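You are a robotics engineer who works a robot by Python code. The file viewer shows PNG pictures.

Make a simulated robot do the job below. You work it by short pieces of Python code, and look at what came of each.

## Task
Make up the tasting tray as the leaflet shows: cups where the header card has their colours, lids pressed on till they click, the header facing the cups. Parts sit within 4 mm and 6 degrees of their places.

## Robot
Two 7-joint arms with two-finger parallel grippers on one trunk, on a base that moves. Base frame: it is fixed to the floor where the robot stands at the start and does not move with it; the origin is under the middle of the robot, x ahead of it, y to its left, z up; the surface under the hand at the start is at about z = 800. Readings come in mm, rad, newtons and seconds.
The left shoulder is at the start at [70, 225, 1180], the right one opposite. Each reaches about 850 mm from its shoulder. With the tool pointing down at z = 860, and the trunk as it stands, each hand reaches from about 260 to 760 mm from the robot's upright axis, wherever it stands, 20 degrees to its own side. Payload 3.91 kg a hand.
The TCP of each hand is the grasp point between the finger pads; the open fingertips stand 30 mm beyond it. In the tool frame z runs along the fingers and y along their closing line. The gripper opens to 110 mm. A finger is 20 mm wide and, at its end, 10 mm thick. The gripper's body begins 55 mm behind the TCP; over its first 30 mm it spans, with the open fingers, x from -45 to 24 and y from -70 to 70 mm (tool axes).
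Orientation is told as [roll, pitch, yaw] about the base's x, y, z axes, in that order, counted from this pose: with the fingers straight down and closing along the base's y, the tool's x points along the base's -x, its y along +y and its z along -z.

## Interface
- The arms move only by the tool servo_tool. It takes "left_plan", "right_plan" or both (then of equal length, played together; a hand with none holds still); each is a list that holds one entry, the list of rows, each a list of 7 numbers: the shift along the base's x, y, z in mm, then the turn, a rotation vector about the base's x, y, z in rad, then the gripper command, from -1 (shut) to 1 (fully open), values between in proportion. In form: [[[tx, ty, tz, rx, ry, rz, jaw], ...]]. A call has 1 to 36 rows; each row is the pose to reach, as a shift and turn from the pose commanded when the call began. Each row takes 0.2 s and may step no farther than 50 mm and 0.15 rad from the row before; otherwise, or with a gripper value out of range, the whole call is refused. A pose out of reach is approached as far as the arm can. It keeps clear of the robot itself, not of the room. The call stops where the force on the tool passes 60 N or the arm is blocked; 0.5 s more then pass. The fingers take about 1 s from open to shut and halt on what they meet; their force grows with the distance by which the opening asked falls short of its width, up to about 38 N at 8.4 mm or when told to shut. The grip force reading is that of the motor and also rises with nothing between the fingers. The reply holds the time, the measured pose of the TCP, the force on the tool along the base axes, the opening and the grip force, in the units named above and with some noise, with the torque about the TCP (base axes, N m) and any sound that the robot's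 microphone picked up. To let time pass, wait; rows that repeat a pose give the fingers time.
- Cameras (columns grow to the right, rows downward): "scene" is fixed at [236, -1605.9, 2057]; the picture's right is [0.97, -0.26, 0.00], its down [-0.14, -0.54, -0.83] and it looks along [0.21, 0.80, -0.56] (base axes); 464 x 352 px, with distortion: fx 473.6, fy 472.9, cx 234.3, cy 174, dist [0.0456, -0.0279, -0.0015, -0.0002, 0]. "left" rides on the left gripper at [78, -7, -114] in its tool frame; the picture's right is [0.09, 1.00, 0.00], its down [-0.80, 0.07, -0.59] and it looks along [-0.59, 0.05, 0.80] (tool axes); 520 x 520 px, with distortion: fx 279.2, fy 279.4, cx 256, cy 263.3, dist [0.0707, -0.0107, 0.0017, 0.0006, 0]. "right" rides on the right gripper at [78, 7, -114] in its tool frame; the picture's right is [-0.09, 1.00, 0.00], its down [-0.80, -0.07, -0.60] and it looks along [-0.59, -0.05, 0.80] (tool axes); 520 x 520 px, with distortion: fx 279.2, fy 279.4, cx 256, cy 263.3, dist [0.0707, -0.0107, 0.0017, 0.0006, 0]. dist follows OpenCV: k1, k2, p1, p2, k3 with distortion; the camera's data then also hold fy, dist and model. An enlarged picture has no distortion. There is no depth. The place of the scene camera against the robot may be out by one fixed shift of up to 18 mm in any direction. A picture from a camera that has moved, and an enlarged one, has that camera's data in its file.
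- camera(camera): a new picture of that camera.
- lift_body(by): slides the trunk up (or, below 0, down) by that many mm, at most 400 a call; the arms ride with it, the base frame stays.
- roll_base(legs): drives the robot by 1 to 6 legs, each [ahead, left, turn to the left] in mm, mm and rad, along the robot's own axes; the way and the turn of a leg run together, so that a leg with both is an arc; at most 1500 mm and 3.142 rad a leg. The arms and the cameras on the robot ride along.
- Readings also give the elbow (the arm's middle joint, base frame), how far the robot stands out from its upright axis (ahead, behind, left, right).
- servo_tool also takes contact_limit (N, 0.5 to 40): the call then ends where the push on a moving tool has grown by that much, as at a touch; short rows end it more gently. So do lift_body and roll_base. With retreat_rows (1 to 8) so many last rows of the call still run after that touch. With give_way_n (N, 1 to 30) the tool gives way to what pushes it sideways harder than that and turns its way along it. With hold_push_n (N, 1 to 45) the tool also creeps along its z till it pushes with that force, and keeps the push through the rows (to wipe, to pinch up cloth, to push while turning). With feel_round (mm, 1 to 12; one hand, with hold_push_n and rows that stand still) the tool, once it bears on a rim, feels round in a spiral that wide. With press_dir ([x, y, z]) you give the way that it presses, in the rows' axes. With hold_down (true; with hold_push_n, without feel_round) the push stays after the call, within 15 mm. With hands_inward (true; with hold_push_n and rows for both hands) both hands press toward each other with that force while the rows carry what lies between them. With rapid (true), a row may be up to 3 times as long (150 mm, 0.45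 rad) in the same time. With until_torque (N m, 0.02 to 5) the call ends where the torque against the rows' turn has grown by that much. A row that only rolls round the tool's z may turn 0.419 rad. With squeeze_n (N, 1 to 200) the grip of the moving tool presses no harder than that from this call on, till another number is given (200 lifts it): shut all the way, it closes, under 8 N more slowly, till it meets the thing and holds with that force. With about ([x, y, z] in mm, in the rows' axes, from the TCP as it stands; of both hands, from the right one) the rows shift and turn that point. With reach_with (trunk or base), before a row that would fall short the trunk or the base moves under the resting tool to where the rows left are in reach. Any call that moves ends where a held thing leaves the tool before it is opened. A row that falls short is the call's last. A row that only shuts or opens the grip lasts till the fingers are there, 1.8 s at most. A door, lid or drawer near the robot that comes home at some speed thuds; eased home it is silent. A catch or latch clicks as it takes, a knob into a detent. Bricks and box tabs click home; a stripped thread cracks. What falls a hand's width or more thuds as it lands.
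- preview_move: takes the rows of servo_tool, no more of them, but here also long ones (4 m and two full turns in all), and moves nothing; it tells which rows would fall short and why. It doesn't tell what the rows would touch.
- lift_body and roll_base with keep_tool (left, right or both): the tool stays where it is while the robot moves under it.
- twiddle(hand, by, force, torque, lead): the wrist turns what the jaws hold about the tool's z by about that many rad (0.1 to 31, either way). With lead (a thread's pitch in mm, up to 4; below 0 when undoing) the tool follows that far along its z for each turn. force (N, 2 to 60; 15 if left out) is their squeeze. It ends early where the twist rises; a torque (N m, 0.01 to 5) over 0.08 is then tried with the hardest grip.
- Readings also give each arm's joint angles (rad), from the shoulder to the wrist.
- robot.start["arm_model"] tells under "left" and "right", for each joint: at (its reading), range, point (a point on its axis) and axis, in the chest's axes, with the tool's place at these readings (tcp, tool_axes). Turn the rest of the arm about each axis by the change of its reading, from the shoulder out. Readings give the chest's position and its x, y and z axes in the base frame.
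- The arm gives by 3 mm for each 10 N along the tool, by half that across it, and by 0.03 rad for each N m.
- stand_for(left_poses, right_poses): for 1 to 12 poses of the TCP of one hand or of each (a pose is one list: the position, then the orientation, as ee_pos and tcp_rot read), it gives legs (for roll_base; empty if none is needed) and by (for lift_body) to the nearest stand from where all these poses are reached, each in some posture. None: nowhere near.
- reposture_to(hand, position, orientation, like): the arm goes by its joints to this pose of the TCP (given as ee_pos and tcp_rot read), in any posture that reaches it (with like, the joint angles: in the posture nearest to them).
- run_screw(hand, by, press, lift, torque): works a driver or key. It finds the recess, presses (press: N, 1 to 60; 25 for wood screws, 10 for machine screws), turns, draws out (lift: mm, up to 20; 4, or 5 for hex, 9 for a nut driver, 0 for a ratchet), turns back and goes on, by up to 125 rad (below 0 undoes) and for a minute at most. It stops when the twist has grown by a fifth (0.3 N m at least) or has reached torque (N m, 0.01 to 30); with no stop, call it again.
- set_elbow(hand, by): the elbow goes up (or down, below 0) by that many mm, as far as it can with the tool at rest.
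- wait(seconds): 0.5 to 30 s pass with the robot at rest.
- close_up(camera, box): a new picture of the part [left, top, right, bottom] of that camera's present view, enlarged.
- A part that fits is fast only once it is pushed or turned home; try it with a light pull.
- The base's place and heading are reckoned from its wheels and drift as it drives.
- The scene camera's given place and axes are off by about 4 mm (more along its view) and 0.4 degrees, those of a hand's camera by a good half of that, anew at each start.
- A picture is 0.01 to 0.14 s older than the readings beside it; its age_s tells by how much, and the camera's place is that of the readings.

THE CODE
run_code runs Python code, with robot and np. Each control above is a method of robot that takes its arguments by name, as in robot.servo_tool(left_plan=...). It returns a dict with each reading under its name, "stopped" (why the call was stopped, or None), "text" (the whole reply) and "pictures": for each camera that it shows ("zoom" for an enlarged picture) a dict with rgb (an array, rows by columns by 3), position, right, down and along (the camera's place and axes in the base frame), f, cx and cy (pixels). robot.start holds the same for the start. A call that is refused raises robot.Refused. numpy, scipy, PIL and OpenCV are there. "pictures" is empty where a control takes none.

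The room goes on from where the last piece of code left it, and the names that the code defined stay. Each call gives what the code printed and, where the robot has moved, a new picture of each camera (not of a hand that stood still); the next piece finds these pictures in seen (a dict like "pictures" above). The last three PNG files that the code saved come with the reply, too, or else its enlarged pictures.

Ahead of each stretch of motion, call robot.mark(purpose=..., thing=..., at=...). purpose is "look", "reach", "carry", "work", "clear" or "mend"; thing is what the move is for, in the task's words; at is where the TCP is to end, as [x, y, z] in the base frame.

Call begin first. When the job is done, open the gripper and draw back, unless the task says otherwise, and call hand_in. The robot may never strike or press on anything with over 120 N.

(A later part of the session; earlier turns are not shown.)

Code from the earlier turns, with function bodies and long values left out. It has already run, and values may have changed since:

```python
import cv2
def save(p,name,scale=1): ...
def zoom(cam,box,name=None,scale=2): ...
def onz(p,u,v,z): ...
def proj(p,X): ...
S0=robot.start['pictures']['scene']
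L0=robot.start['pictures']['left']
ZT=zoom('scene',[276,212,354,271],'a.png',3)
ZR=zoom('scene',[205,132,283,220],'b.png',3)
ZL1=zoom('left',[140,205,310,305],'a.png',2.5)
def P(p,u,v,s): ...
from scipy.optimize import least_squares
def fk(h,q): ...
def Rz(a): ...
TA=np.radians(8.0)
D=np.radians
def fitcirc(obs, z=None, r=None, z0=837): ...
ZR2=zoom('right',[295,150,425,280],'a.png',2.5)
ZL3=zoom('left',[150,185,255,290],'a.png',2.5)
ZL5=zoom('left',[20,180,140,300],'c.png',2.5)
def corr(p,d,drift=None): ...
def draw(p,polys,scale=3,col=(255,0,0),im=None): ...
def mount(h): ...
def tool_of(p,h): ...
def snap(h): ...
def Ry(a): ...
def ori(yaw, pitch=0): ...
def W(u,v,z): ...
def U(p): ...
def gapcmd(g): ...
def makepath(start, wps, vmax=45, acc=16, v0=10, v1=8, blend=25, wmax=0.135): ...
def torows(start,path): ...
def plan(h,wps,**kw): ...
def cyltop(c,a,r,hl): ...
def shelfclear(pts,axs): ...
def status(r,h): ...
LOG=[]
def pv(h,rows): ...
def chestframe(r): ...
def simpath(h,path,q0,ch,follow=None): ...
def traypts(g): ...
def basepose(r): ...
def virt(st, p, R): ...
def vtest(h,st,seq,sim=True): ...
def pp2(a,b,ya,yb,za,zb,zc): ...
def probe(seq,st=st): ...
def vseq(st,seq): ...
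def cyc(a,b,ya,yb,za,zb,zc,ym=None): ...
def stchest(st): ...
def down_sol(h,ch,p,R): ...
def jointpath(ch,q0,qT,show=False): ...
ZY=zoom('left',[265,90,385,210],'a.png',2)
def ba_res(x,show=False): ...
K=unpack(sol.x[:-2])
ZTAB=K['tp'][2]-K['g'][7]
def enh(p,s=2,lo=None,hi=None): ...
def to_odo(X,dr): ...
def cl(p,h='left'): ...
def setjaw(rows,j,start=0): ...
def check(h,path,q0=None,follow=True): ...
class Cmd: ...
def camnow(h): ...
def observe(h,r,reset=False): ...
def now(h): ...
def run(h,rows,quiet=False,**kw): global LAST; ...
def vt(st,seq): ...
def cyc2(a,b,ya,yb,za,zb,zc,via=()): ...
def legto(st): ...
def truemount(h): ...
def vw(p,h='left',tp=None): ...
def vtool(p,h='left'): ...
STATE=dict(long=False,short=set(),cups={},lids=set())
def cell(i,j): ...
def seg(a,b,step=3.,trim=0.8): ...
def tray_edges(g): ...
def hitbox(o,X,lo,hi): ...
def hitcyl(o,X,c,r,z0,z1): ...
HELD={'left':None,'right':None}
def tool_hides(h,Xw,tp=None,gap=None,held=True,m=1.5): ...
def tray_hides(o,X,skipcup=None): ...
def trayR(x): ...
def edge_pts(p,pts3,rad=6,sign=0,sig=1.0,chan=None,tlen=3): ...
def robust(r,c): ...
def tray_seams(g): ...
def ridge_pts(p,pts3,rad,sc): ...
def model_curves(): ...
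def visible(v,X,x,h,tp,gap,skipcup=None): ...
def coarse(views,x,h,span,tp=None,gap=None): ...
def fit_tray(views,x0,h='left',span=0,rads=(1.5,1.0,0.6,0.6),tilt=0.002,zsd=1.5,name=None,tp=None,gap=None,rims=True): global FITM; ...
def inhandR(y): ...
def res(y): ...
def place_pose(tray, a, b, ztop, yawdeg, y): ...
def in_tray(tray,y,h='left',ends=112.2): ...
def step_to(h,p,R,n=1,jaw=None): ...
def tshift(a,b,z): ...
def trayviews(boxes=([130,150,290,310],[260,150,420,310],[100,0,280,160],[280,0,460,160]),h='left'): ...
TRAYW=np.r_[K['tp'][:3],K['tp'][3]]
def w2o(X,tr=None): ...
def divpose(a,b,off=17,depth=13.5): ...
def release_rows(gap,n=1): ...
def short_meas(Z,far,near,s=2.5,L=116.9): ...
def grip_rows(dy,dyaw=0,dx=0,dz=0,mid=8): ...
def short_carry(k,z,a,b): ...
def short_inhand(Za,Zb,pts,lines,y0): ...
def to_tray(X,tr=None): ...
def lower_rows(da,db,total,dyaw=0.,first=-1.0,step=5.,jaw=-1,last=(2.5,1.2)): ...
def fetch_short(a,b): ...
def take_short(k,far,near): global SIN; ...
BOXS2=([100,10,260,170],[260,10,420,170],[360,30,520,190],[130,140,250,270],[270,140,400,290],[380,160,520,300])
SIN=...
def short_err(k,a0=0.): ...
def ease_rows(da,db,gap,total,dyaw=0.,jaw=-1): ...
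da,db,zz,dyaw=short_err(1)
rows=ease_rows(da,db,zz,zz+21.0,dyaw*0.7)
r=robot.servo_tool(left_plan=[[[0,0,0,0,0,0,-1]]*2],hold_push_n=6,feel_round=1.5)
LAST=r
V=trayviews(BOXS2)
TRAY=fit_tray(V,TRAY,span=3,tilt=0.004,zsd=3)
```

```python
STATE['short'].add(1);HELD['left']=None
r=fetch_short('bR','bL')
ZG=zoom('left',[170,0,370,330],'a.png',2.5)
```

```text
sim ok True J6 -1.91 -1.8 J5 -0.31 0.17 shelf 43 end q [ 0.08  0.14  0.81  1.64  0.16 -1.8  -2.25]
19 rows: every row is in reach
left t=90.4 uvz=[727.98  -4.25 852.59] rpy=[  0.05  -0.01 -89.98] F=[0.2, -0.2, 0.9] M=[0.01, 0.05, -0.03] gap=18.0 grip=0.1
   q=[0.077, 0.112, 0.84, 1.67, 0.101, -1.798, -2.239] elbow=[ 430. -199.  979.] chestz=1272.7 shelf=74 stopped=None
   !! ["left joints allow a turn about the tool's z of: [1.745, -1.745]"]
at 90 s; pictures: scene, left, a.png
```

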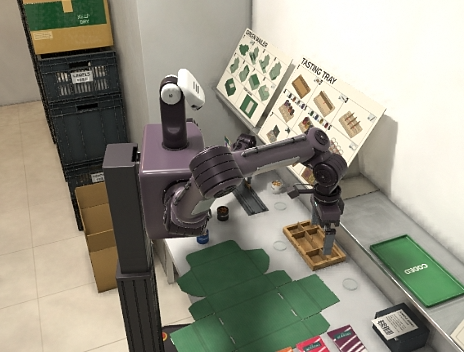

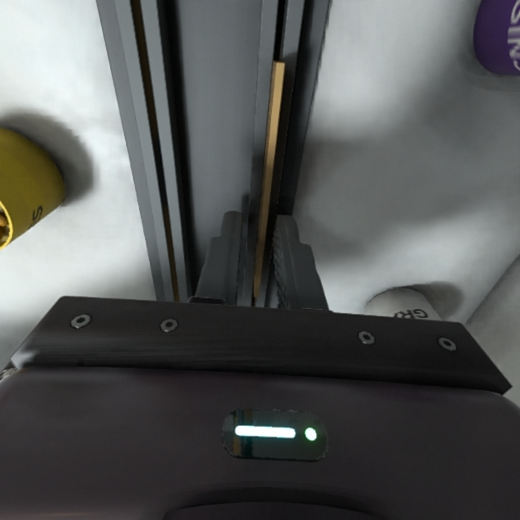

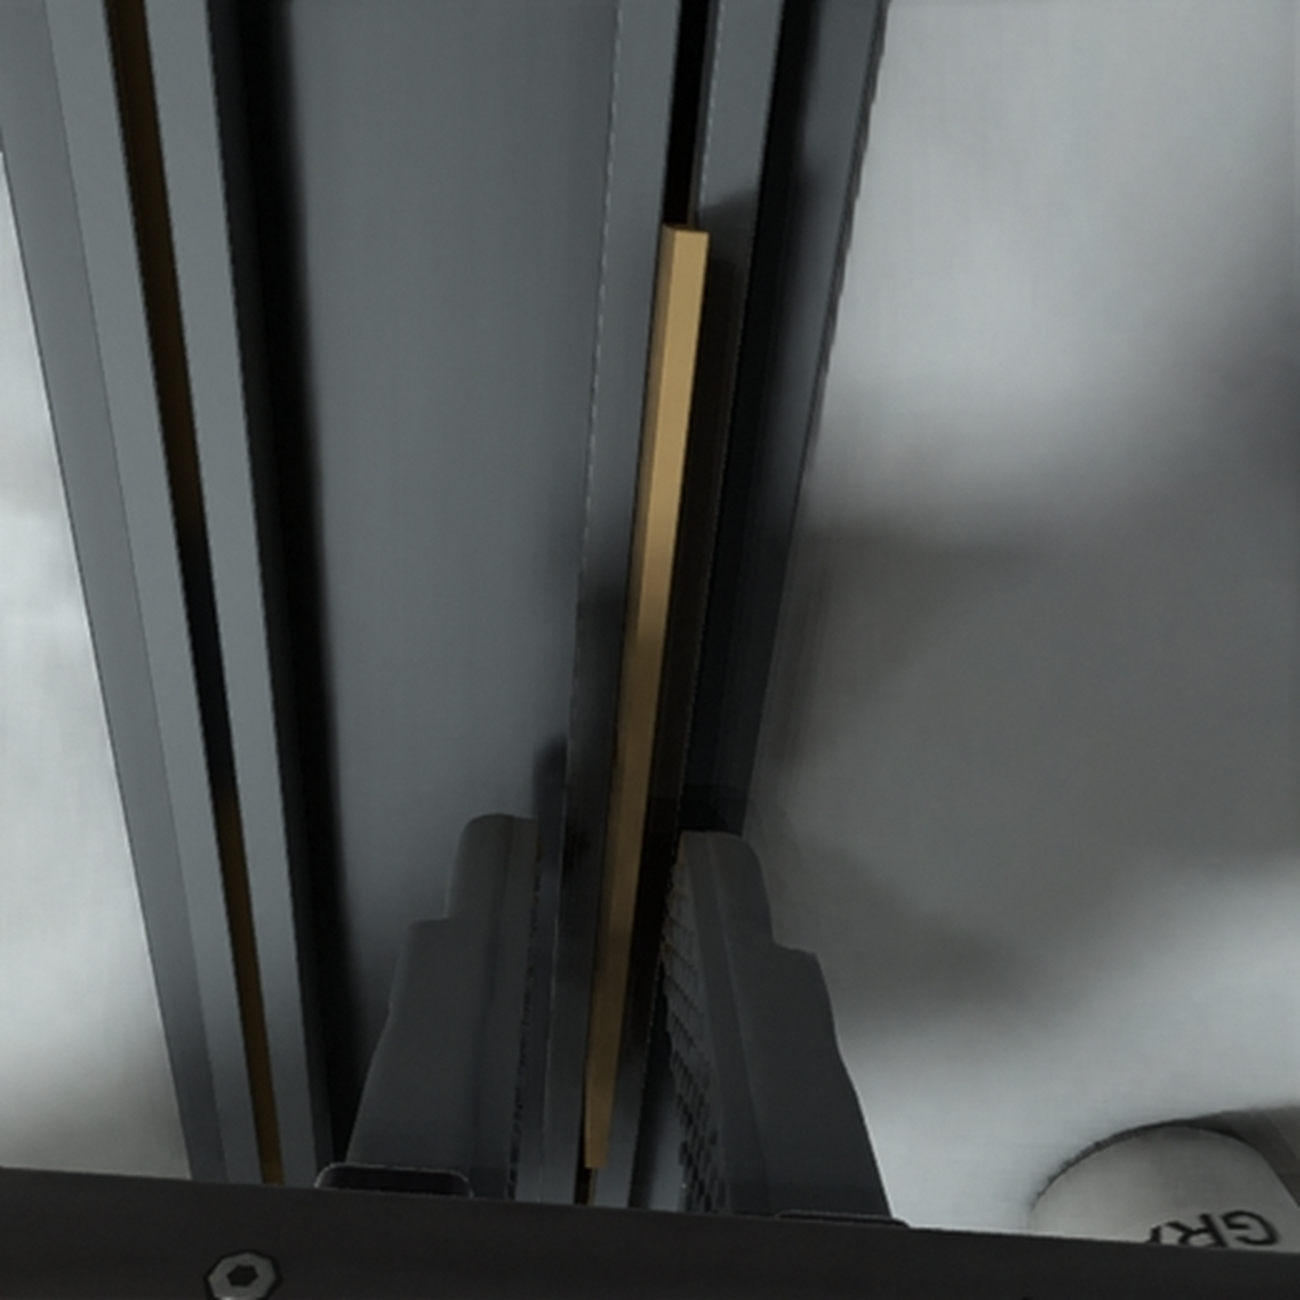

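```python
_gr=grip_rows
z,a,b=short_meas(ZG,[(674,229),(709,232)],[(586,1166),(605,1167)]);yw=np.arctan2(a[1]-b[1],a[0]-b[0])
grip_rows=lambda dy:_gr(dy-0.3,dyaw=yw+0.002)
TRAY180=np.r_[W(805.0,-461.1,828.0),TA+D(0.42),0,0]
r=take_short(0,[(674,229),(709,232)],[(586,1166),(605,1167)]);grip_rows=_gr
BOXS3=([0,0,170,170],[170,10,330,170],[330,20,500,190],[40,130,240,270],[280,140,460,290])
V=trayviews(BOXS3);TRAY=fit_tray(V,TRAY180,span=3,tilt=0.004,zsd=3);print(short_err(0))
ZI=zoom('left',[240,30,310,100],'b.png',2);ZI2=zoom('left',[225,140,305,220],'c.png',2)
```

```text
top z 15.26 far [76.89  0.32 15.26] near [-39.99   2.42  15.26] yaw -0.0180
top z 15.26 far [76.89  0.32 15.26] near [-39.99   2.42  15.26] yaw -0.0180
1.7018953661809912 [18.74 -0.06 15.26  0.    0.   -0.  ] [ 786.26 -461.27  889.36]
2.2 37.7 [0.9, 1.9, 1.3]
sim ok True J6 -1.95 -1.82 J5 -0.31 0.11 shelf 31 end q [ 0.32 -0.13 -0.11  1.52 -0.31 -1.87 -2.42]
18 rows: every row is in reach
left t=96.1 uvz=[ 786.26 -461.38  889.07] rpy=[   0.04    0.   -179.67] F=[0.2, 0.1, 0.1] M=[-0.02, 0.0, 0.0] gap=2.2 grip=37.7
   q=[0.304, -0.126, -0.108, 1.543, -0.291, -1.866, -2.436] elbow=[ 474. -305.  995.] chestz=1273.2 shelf=38 stopped=None
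   !! ["left joints allow a turn about the tool's z of: [0.349, -2.094]"]
coarse [0. 0. 0.] 1812.0 1010.0
tray [ 805.25 -461.25  829.43] yaw 0.55 tilt [0.1  0.14] n 445 inl 0.91 med 0.08 sd [0.04 0.08 0.05] 0.02
ends [array([58.17, -0.12, 12.7 ]), array([-58.73,   0.18,  12.44])] yaw -0.0026
(np.float64(0.2801718774212816), np.float64(-0.031574889846556896), np.float64(12.442645408687017), np.float64(0.002582506814852496))
at 96 s; pictures: scene, left, b.png, c.png
```

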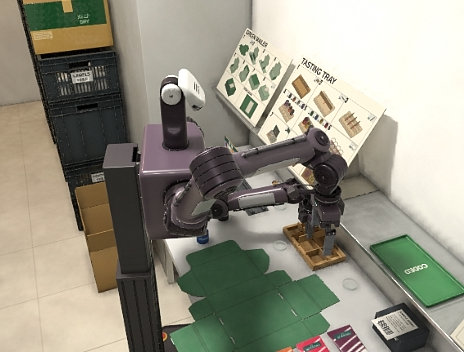

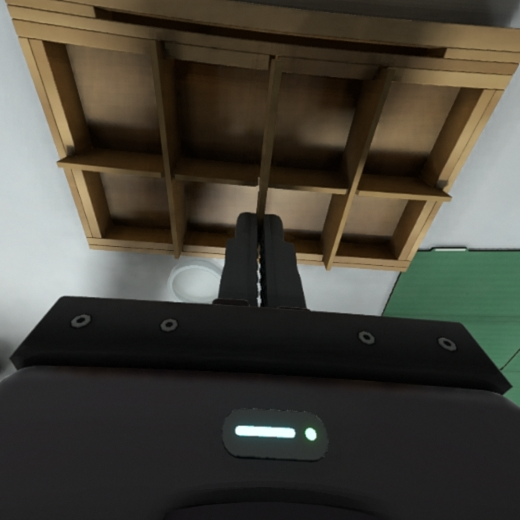

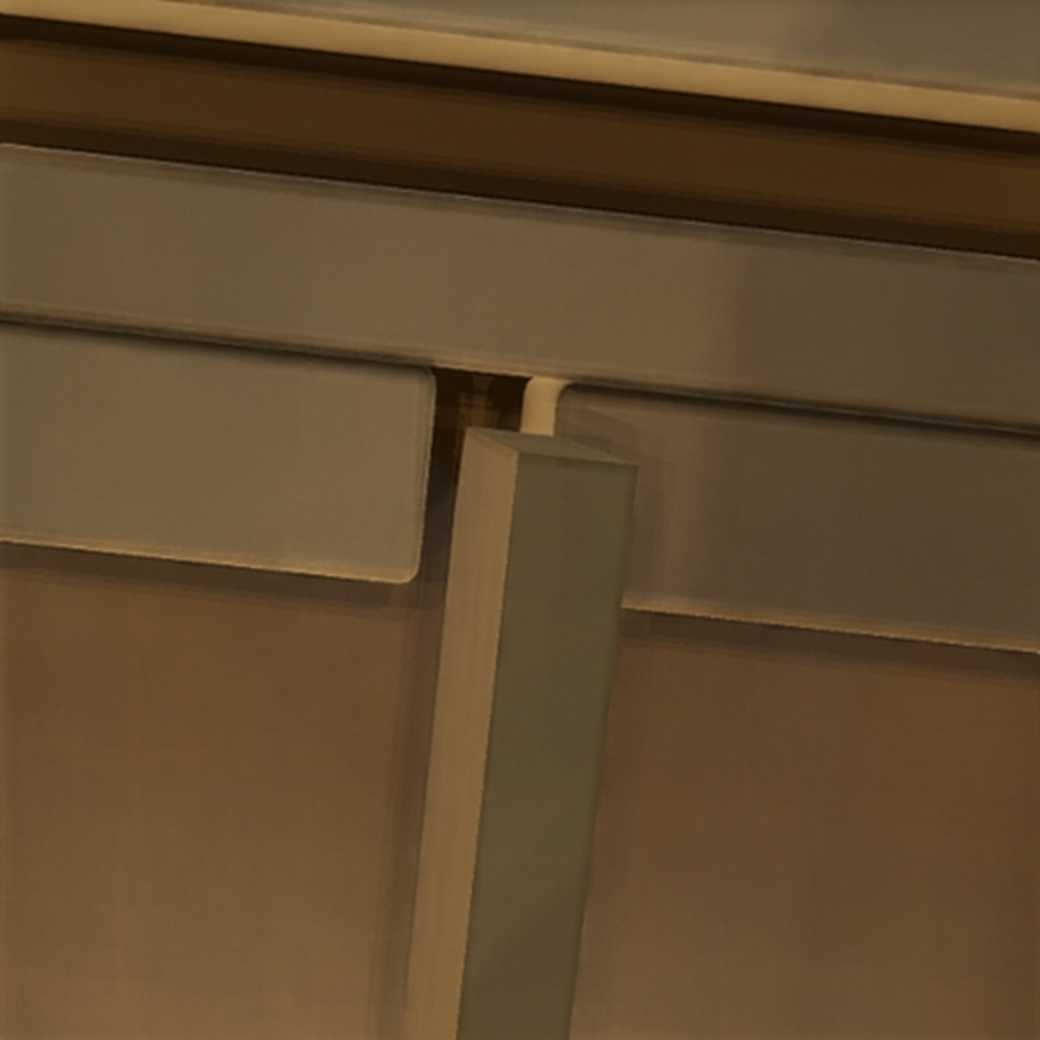

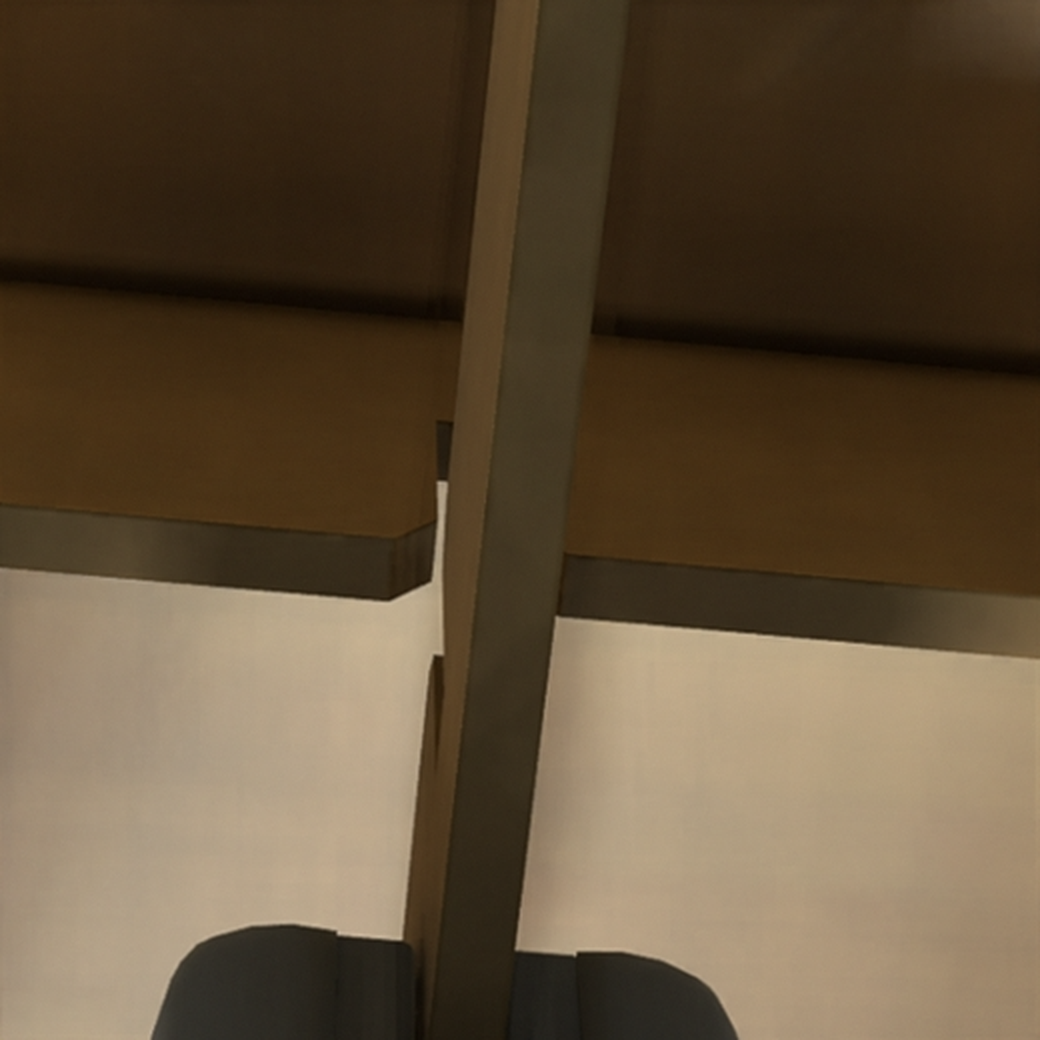

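```python
SIN=short_inhand(ZI,ZI2,[(518,453),(637,465),(466,427)],[(0,(1,0),[(568,1040)]),(0,(-1,0),[(456,1040)]),(0,(-1,1),[(404,1040)]),(1,(1,0),[(630,0),(514,950)]),(1,(-1,0),[(541,0),(439,950)]),(1,(-1,1),[(497,0),(404,940)])],SIN)
da,db,zz,dyaw=short_err(0);print(da,db,zz)
rows=[tshift(0,db*0.5,-z)+[0,0,0,-1] for z in (3,7.5,zz-0.8,zz+1.0,zz+4,zz+9,zz+14,zz+17.5,zz+19.6,zz+20.8)]
r=run('left',rows,contact_limit=4)
V=trayviews(BOXS3);TRAY=fit_tray(V,TRAY,span=2,tilt=0.004,zsd=3);print(short_err(0))
ZI=zoom('left',[240,30,310,100],'b.png',1.5);z=zoom('scene',[272,215,350,274],'a.png',2)
```

```text
in hand [18.69 -0.09 15.3 ] [-0.58 -3.25 -1.28] res 0.8
ends [array([58.01, -0.11, 12.47]), array([-58.89,   0.2 ,  12.59])] yaw -0.0026
0.4363873390122208 -0.047538159571673 12.470479275648776
left t=98.3 uvz=[ 786.25 -461.53  855.74] rpy=[   0.06    0.02 -179.68] F=[0.4, 0.6, 2.2] M=[0.0, 0.06, 0.02] gap=2.2 grip=38.2
   q=[0.286, -0.103, -0.12, 1.48, -0.298, -1.778, -2.419] elbow=[ 471. -297.  991.] chestz=1273.2 shelf=70 stopped=None
   !! ["left joints allow a turn about the tool's z of: [0.873, -2.269]"]
coarse [ 0.5 -2.   0. ] 1214.0 733.0
tray [ 805.22 -461.69  827.84] yaw 0.51 tilt [0.13 0.18] n 334 inl 0.88 med 0.10 sd [0.04 0.1  0.08] 0.03
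ends [array([ 58.14,   0.11, -19.21]), array([-58.76,   0.36, -19.2 ])] yaw -0.0022
(np.float64(0.31303769653363034), np.float64(-0.23675569545577935), np.float64(-19.213436026659604), np.float64(0.002156904917301934))
at 98 s; pictures: scene, left, b.png, a.png
```

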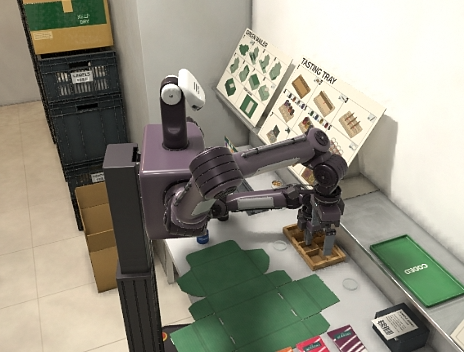

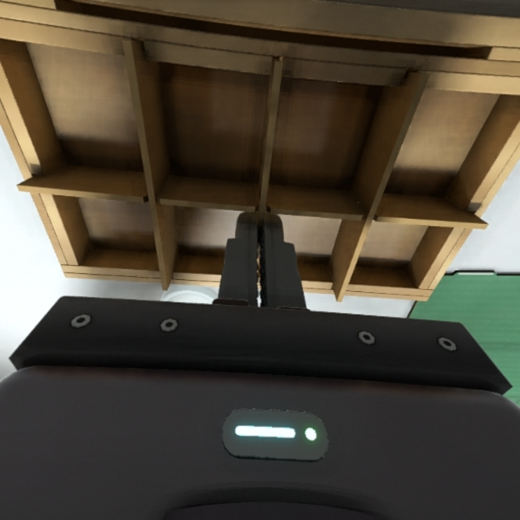

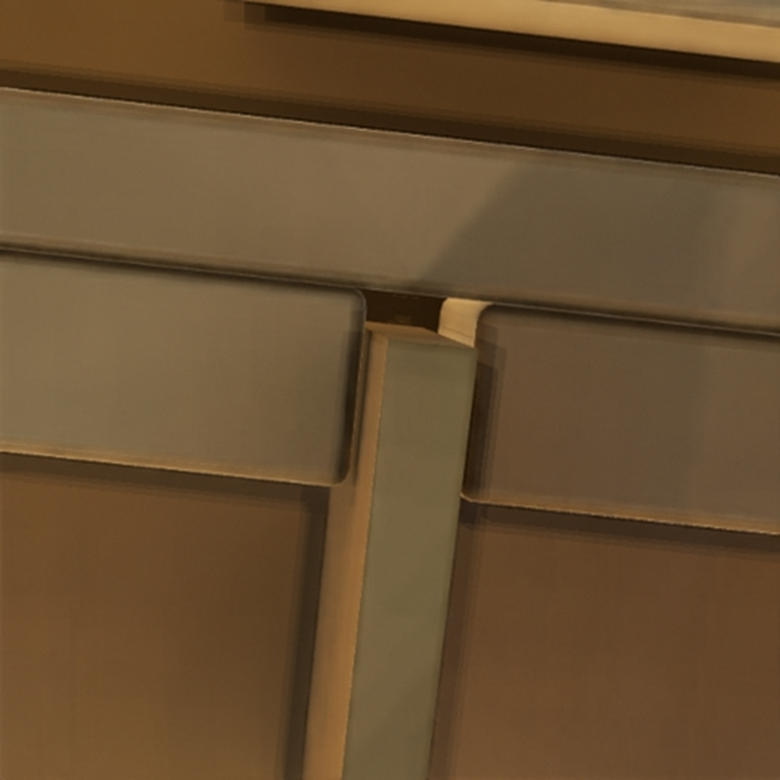

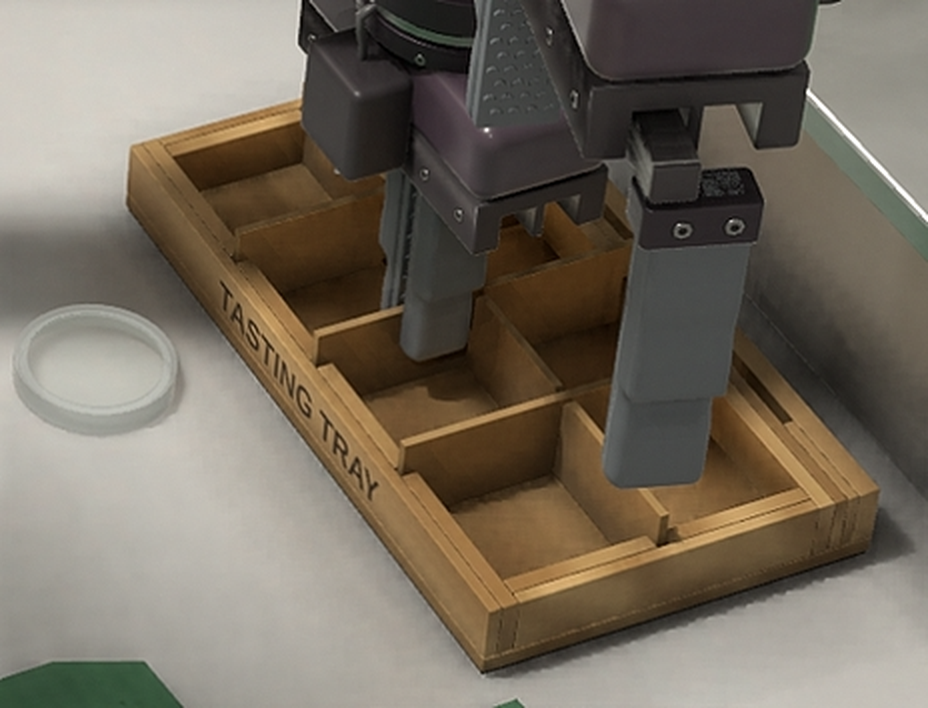

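```python
STATE['short'].add(0)
def tw(X): return Rz(-TRAYW[3])@(X-TRAYW[:3])
zl5=corr(ZL5,K['L'],K['dr']);print('carton corner',tw(onz(*P(zl5,572,407,2.5),ZTAB+2)),tw(onz(*P(zl5,487,448,2.5),ZTAB+2)),tw(onz(*P(zl5,305,0,2.5),ZTAB+2)))
zr2=corr(ZR2,K['R'],K['dr']);o=[P(zr2,u,v,2.5) for u,v in ((948,105),(780,272),(905,205),(930,40),(850,252))];c,e=fitcirc(o,z=ZTAB+7.5,r=26.3);print('lid6',tw(np.r_[c[:2],ZTAB]),e)
print('wall',[tw(onz(*P(corr(ZL3,K['L'],K['dr']),u,v,2.5),ZTAB)) for u,v in ((0,1268),(1300,1112))],[tw(onz(*P(corr(ZT,K['S']),u,v,3),ZTAB)) for u,v in ((610,0),(1392,878))])
ZW=zoom('left',[380,0,520,140],'a.png',2);ZW2=zoom('left',[380,200,520,340],'b.png',2)
v=vw(ZW2);save(draw(v,[seg((-63.6-20,-117.6,-26),(75,-117.6,-26))@trayR(TRAY).T+TRAY[:3]],2),'b.png')
```

```text
carton corner [ -61.69 -130.47  -24.27] [ -57.25 -146.93  -24.27] [-125.74 -133.39  -24.27]
lid6 [-113.1    46.92  -26.27] 0.8769825027356895
wall [array([104.74, -71.88, -26.27]), array([105.32, 139.52, -26.27])] [array([105.94, 189.41, -26.27]), array([ 106.8 , -129.71,  -26.27])]
at 98 s; pictures: a.png, b.png
```

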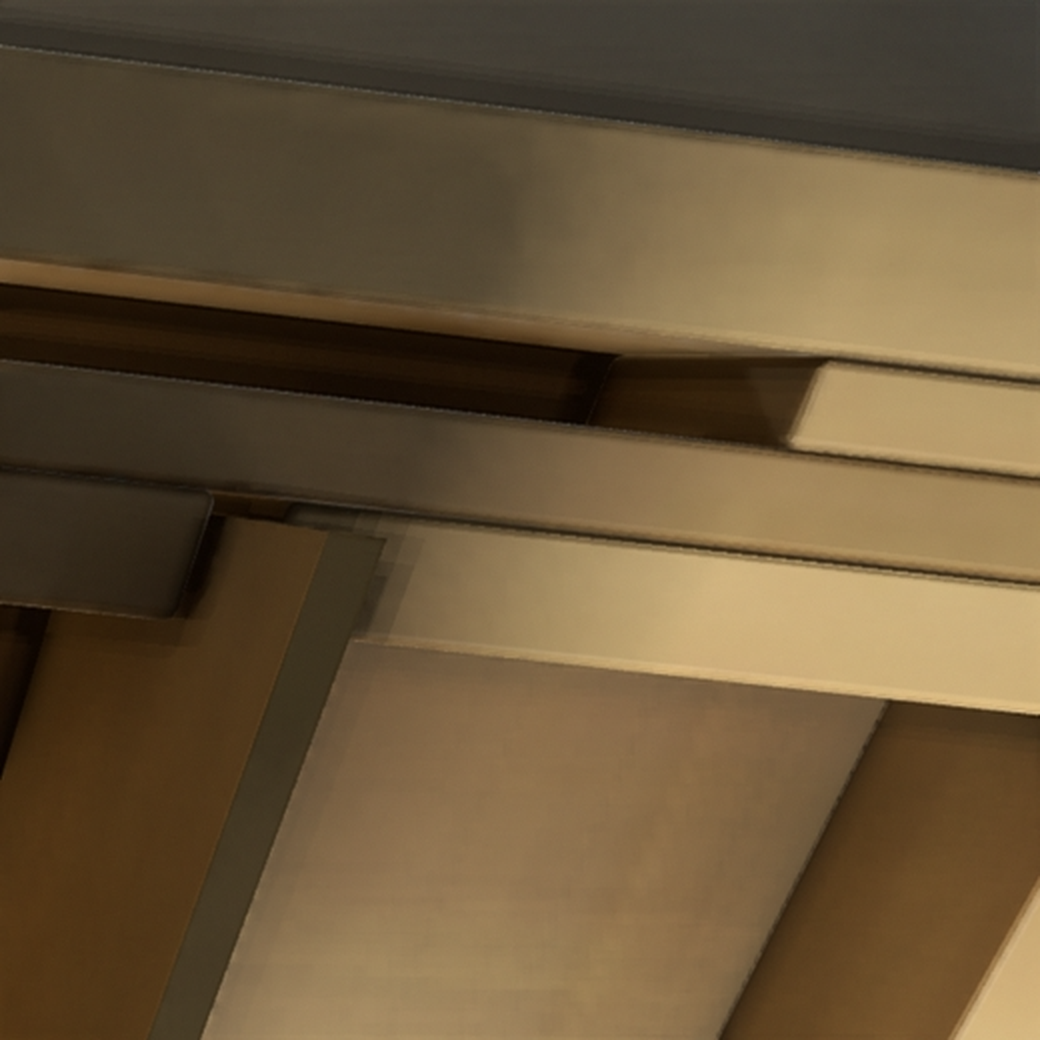

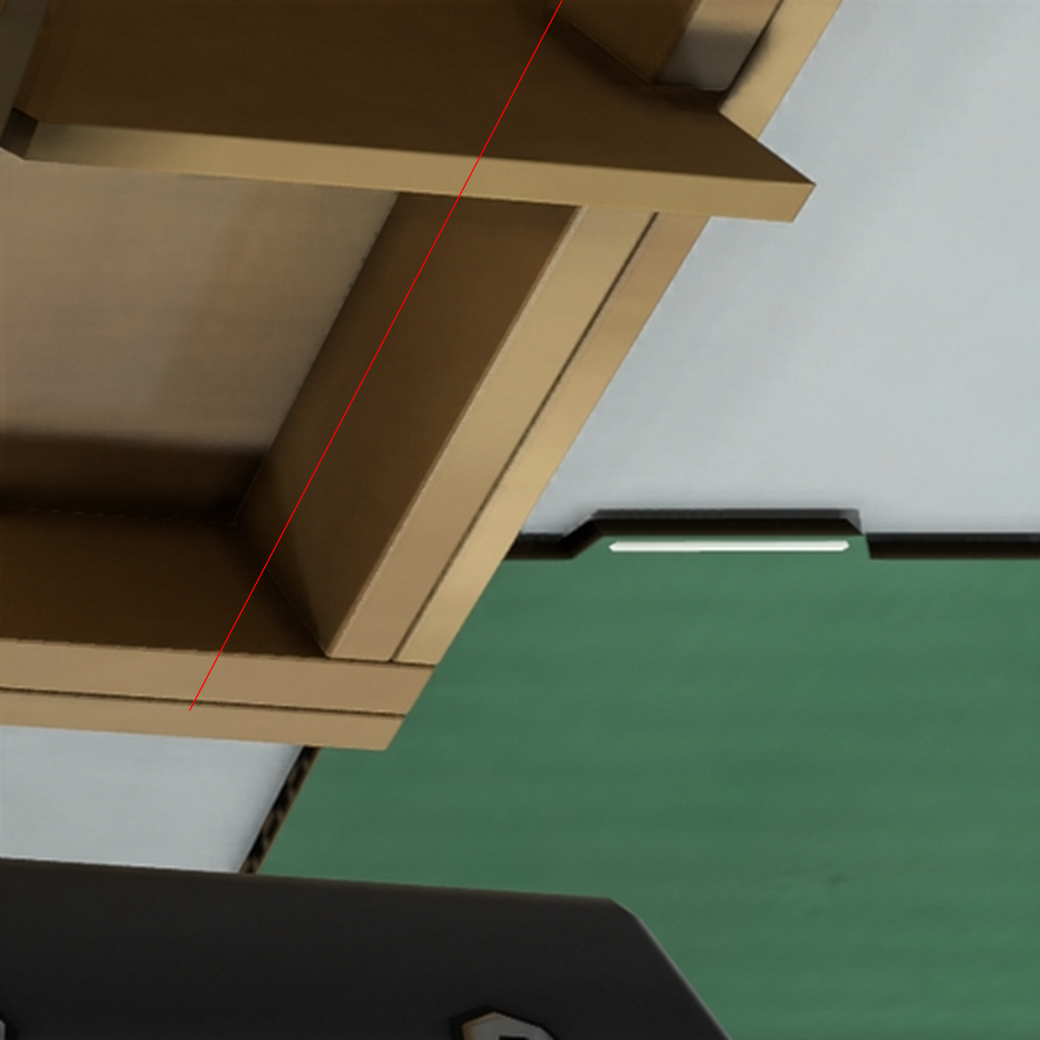

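```python
rows=[tshift(-a,0,0.5)+[0,0,0,-1] for a in (2,6,11,16,19.5,21.3)]
robot.mark(purpose='work',thing='tasting tray',at=list(map(float,now('left')[0]+rows[-1][:3])))
r=run('left',rows,contact_limit=14)
x0=TRAY.copy()
if not r['stopped']: x0[:3]+=tshift(-20.5,0,0)
V=trayviews(BOXS3);TRAY=fit_tray(V,x0,span=4,tilt=0.004,zsd=3);print(short_err(0))
z=zoom('scene',[272,215,350,274],'a.png',2)
```

```text
left t=99.9 uvz=[ 764.73 -462.03  856.01] rpy=[   0.09    0.05 -179.76] F=[1.6, 1.8, 2.0] M=[0.03, 0.02, -0.04] gap=2.2 grip=38.3
   q=[0.225, -0.105, -0.141, 1.555, -0.305, -1.798, -2.398] elbow=[ 454. -294.  985.] chestz=1273.2 shelf=71 stopped=None
   !! ["left joints allow a turn about the tool's z of: [0.698, -2.269]"]
coarse [-0.5  0.   0. ] 1354.0 677.0
tray [ 784.14 -461.72  828.12] yaw 0.59 tilt [0.04 0.16] n 335 inl 0.90 med 0.11 sd [0.04 0.1  0.08] 0.03
ends [array([ 57.71,  -0.54, -19.19]), array([-59.19,   0.04, -19.22])] yaw -0.0049
(np.float64(0.7365719014746617), np.float64(0.2515297620823425), np.float64(-19.220374653720064), np.float64(0.004942491272252457))
at 100 s; pictures: scene, left, a.png
```

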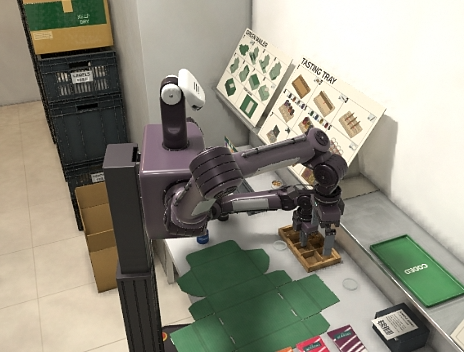

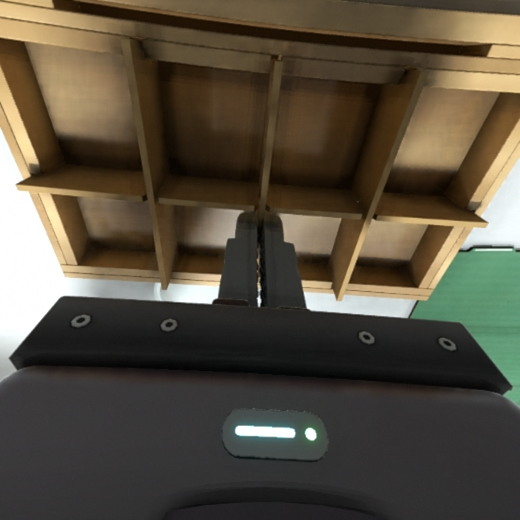

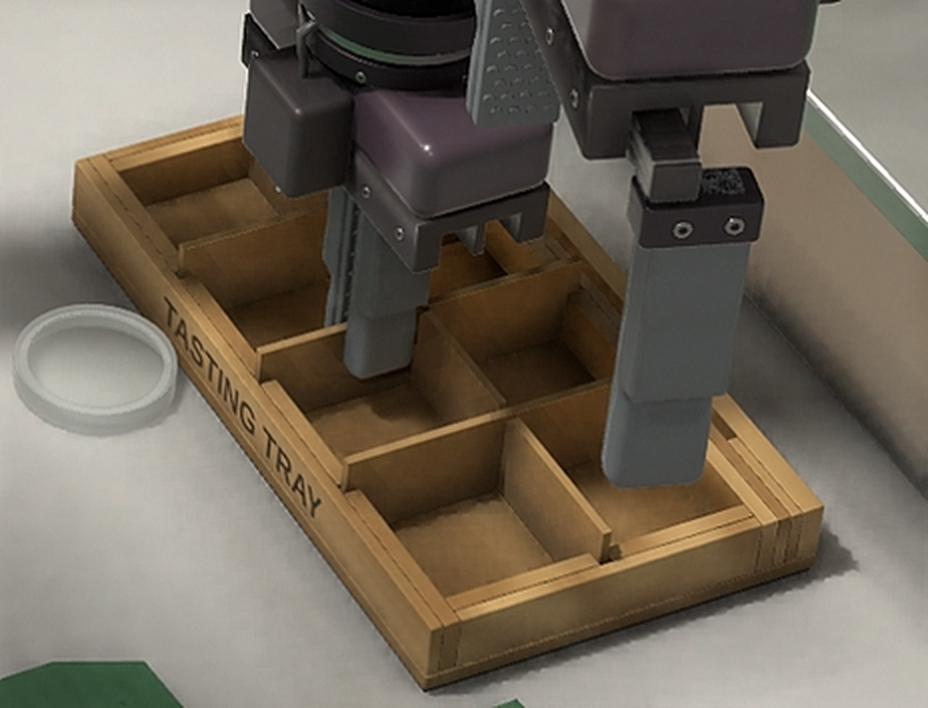

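```python
TRAY2=TRAY.copy()
def cyl_curves(c,r,z0,z1,o,wall=1.0,inner=True,bottom=True,sides=True,N=60):
    # silhouette arcs of an upright cylinder as seen from o; rows: (angle, radius offset, top?) 
    d=o[:2]-c[:2];L=np.linalg.norm(d);az=np.arctan2(d[1],d[0]);half=np.arccos(min(r/L,1)) if L>r else 0.;C=[]
    def arc(a0,a1,dr,t): a=np.linspace(a0,a1,max(4,int((a1-a0)/(2*np.pi)*N)));return np.c_[a,np.full(len(a),dr),np.full(len(a),t)]
    C.append(arc(az+half+0.06,az+2*np.pi-half-0.06,0,1))
    if half>0.35:
        if bottom: C.append(arc(az-half+0.1,az+half-0.1,0,0))
        if sides:
            for s in(-1,1): C.append(np.c_[np.full(6,az+s*half),np.zeros(6),np.linspace(0.15,0.85,6)])
    if inner: C.append(arc(az-max(half,1.0)+0.1,az+max(half,1.0)-0.1,-wall,1))
    return C
def cyl_pts(k,x,hgt): return np.c_[x[0]+(x[3]+k[:,1])*np.cos(k[:,0]),x[1]+(x[3]+k[:,1])*np.sin(k[:,0]),x[2]-(1-k[:,2])*x[4]]
def fit_cyl(views,c0,r,hgt,hide=None,span=0,rads=(2,1,0.6),zsd=1.0,rsd=0.03,hsd=0.05,name=None,thr=1.0,quiet=False,**kw):
    x=np.r_[c0,r,hgt].astype(float)
    def curves(v):
        out=[]
        for k in cyl_curves(x[:3],x[3],x[2]-x[4],x[2],v['position'],**kw):
            X=cyl_pts(k,x,hgt);q=proj(v,X);vis=(q>3).all(1)&(q[:,0]<v['rgb'].shape[1]-4)&(q[:,1]<v['rgb'].shape[0]-4)
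            if hide: vis&=~hide(v,X)
            if vis.sum()>=2: out.append((k,X,q,vis,v['f']/((X-v['position'])@v['along']).mean()))
        return out
    if span:
        offs=np.array([(a,b,0) for a in np.arange(-span,span+.01,0.5) for b in np.arange(-span,span+.01,0.5)]);score=np.zeros(len(offs))
        for v in views:
            im=cv2.GaussianBlur(v['rgb'].astype(np.float32),(0,0),1.5);gx=cv2.Sobel(im,-1,1,0)/8;gy=cv2.Sobel(im,-1,0,1)/8
            for k,X,q,vis,sc in curves(v):
                t=np.gradient(q,axis=0);t/=np.linalg.norm(t,axis=1)[:,None];t=t[vis]
                Q=proj(v,(X[vis][None]+offs[:,None]).reshape(-1,3)).reshape(len(offs),-1,2).astype(np.float32);best=0
                for d in(-0.25*sc,0,0.25*sc):
                    mx,my=(Q[...,0]+d*t[:,1]).astype(np.float32),(Q[...,1]-d*t[:,0]).astype(np.float32)
                    best=np.maximum(best,np.linalg.norm(cv2.remap(gx,mx,my,1)*t[None,:,1,None]-cv2.remap(gy,mx,my,1)*t[None,:,0,None],axis=2))
                score+=np.sqrt(best).sum(1)
        x[:3]+=offs[np.argmax(score)]
    for rad in rads:
        M=[]
        for v in views:
            mm=[]
            for k,X,q,vis,sc in curves(v):
                e=edge_pts(v,X,rad=max(rad*sc,2),tlen=2);t=np.gradient(q,axis=0);t/=np.linalg.norm(t,axis=1)[:,None];ok=vis&(e[:,2]>thr)
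                mm.append(np.c_[k,e,t[:,1],-t[:,0],np.full(len(k),sc)][ok])
            M.append(np.concatenate(mm) if mm else np.zeros((0,9)))
        def raw(x): return np.concatenate([((proj(v,cyl_pts(m[:,:3],x,hgt))-m[:,3:5])*m[:,6:8]).sum(1)/m[:,8] for v,m in zip(views,M) if len(m)])
        s=least_squares(lambda x:np.r_[robust(raw(x),rad/3)/0.3,(x[2]-c0[2])/zsd,(x[3]-r)/rsd,(x[4]-hgt)/hsd],x);x=s.x
    r_=raw(x)
    if not quiet: print('cyl',U(x[:3]),'r %.2f h %.2f'%tuple(x[3:]),'n',len(r_),'inl %.2f med %.2f'%((np.abs(r_)<0.3).mean(),np.median(np.abs(r_))))
    if name:
        ims=[]
        for v,m in zip(views,M):
            im=draw(v,[],1.5)
            for q in (proj(v,cyl_pts(m[:,:3],x,hgt))+.5)*1.5-.5 if len(m) else []: cv2.circle(im,tuple(np.round(q*16).astype(int)),24,(0,255,255),-1,cv2.LINE_AA,4)
            ims.append(im)
        save(np.concatenate(ims,1),name)
    return x
zy=corr(ZY,K['L'],K['dr'])
x=fit_cyl([zy],np.array([588.2,86.2,ZTAB+44]),24.3,44,zsd=0.3,rsd=1,hsd=2,name='a.png')
x=fit_cyl([zy,corr(ZL1,K['L'])],np.array([588.2,86.2,ZTAB+44]),24.3,44,zsd=0.3,rsd=1,hsd=2)
Sc=corr(S0,K['S'])
CUP0=dict(red=(412,145),orange=(474,260),green=(582,243),yellow=(588,86),black=(575,-90),blue=(465,-205),purple=(820,208),white=(853,33))
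px=dict(red=(524,551),orange=(552,504),green=(622,500),yellow=(651,553),black=(668,628),blue=(607,694),purple=(774,491),white=(830,549))
CUPW={}
zrc=corr(ZR,K['S'])
for n,q in px.items():
    c=onz(*P(Sc,*q,3),ZTAB+44);print(n,end=' ')
    vs=[zrc] if n in('purple','white','yellow','green','black') else [corr(L0,K['L'])]
    CUPW[n]=fit_cyl(vs,c,24.3,44,span=6,zsd=0.05,rads=(2.5,1.5),inner=False)[:3]
```

```text
cyl [594.21   3.61 846.55] r 24.15 h 43.16 n 88 inl 0.99 med 0.03
cyl [594.2    3.66 846.48] r 24.16 h 43.23 n 148 inl 0.96 med 0.08
red cyl [422.58  80.95 846.53] r 24.19 h 43.99 n 62 inl 0.50 med 0.30
orange cyl [497.42 189.44 846.52] r 24.16 h 43.96 n 67 inl 0.22 med 0.62
green cyl [602.75 157.6  846.55] r 24.25 h 43.96 n 57 inl 0.53 med 0.28
yellow cyl [593.14   2.24 846.55] r 24.26 h 43.97 n 59 inl 0.58 med 0.16
black cyl [ 552.18 -172.82  846.55] r 24.26 h 43.99 n 46 inl 0.80 med 0.10
blue cyl [ 429.18 -273.64  846.55] r 24.28 h 44.00 n 30 inl 0.70 med 0.22
purple cyl [835.63  92.57 846.55] r 24.25 h 43.98 n 64 inl 0.69 med 0.14
white cyl [845.97 -87.38 846.55] r 24.28 h 43.98 n 53 inl 0.64 med 0.18
at 100 s; pictures: a.png
```

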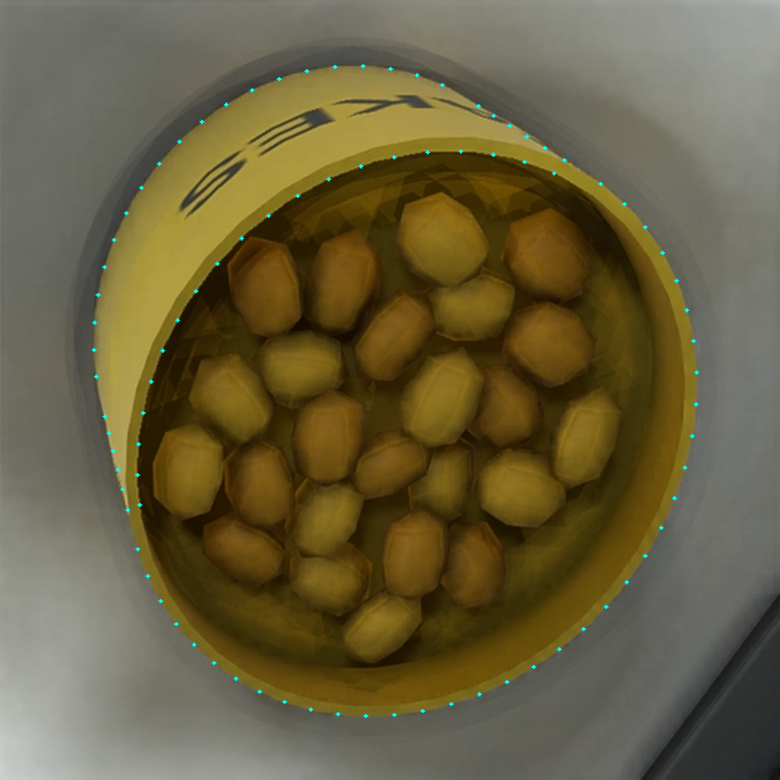

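```python
np.set_printoptions(precision=2,suppress=True,linewidth=160)
s=snap('scene');save(s,'sc.png',2.5)
l=snap('left');save(l,'l.png',2)
z=zoom('scene',[140,170,360,336],'z.png',2.5)
status(LAST,'left')
print(LAST['text'])
```

```text
left t=99.9 uvz=[ 764.73 -462.03  856.01] rpy=[   0.09    0.05 -179.76] F=[1.6, 1.8, 2.0] M=[0.03, 0.02, -0.04] gap=2.2 grip=38.3
   q=[0.225, -0.105, -0.141, 1.555, -0.305, -1.798, -2.398] elbow=[ 454. -294.  985.] chestz=1273.2 shelf=71 stopped=None
   !! ["left joints allow a turn about the tool's z of: [0.698, -2.269]"]
time: 99.9
left_ee_pos: [820.9, -351.2, 855.1]
left_tcp_rot: [0.002, 0.002, -3.0]
left_force: [1.6, 1.8, 2.0]
left_moment: [0.03, 0.02, -0.04]
left_finger_gap: 2.2
left_grip_force: 38.3
left_joint angles: [0.225, -0.105, -0.141, 1.555, -0.305, -1.798, -2.398]
left_elbow: [487.8, -228.3, 986.3]
right_ee_pos: [691.5, -730.3, 1239.0]
right_tcp_rot: [0.003, 0.001, -0.142]
right_force: [-0.7, -0.8, 0.5]
right_moment: [-0.02, 0.02, -0.02]
right_finger_gap: 110.0
right_grip_force: 0.1
right_joint angles: [-0.215, 2.531, 0.496, 1.906, -1.262, 0.897, 2.417]
right_elbow: [388.4, -796.9, 1515.2]
left joints allow a turn about the tool's z of: [0.698, -2.269]
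trunk travel left (down, up): [-768.0, 172.0]
robot x, y, heading: [306.4, -394.2, -0.147]
stands out: [604.0, 265.0, 284.0, 470.0]
chest position: [309.5, -396.0, 1273.2]
chest axes: [[0.9899, -0.1417, -0.0034], [0.1417, 0.9899, 0.0009], [0.0033, -0.0013, 1.0]]
stops so far: 1
at 100 s; pictures: sc.png, l.png, z.png
```

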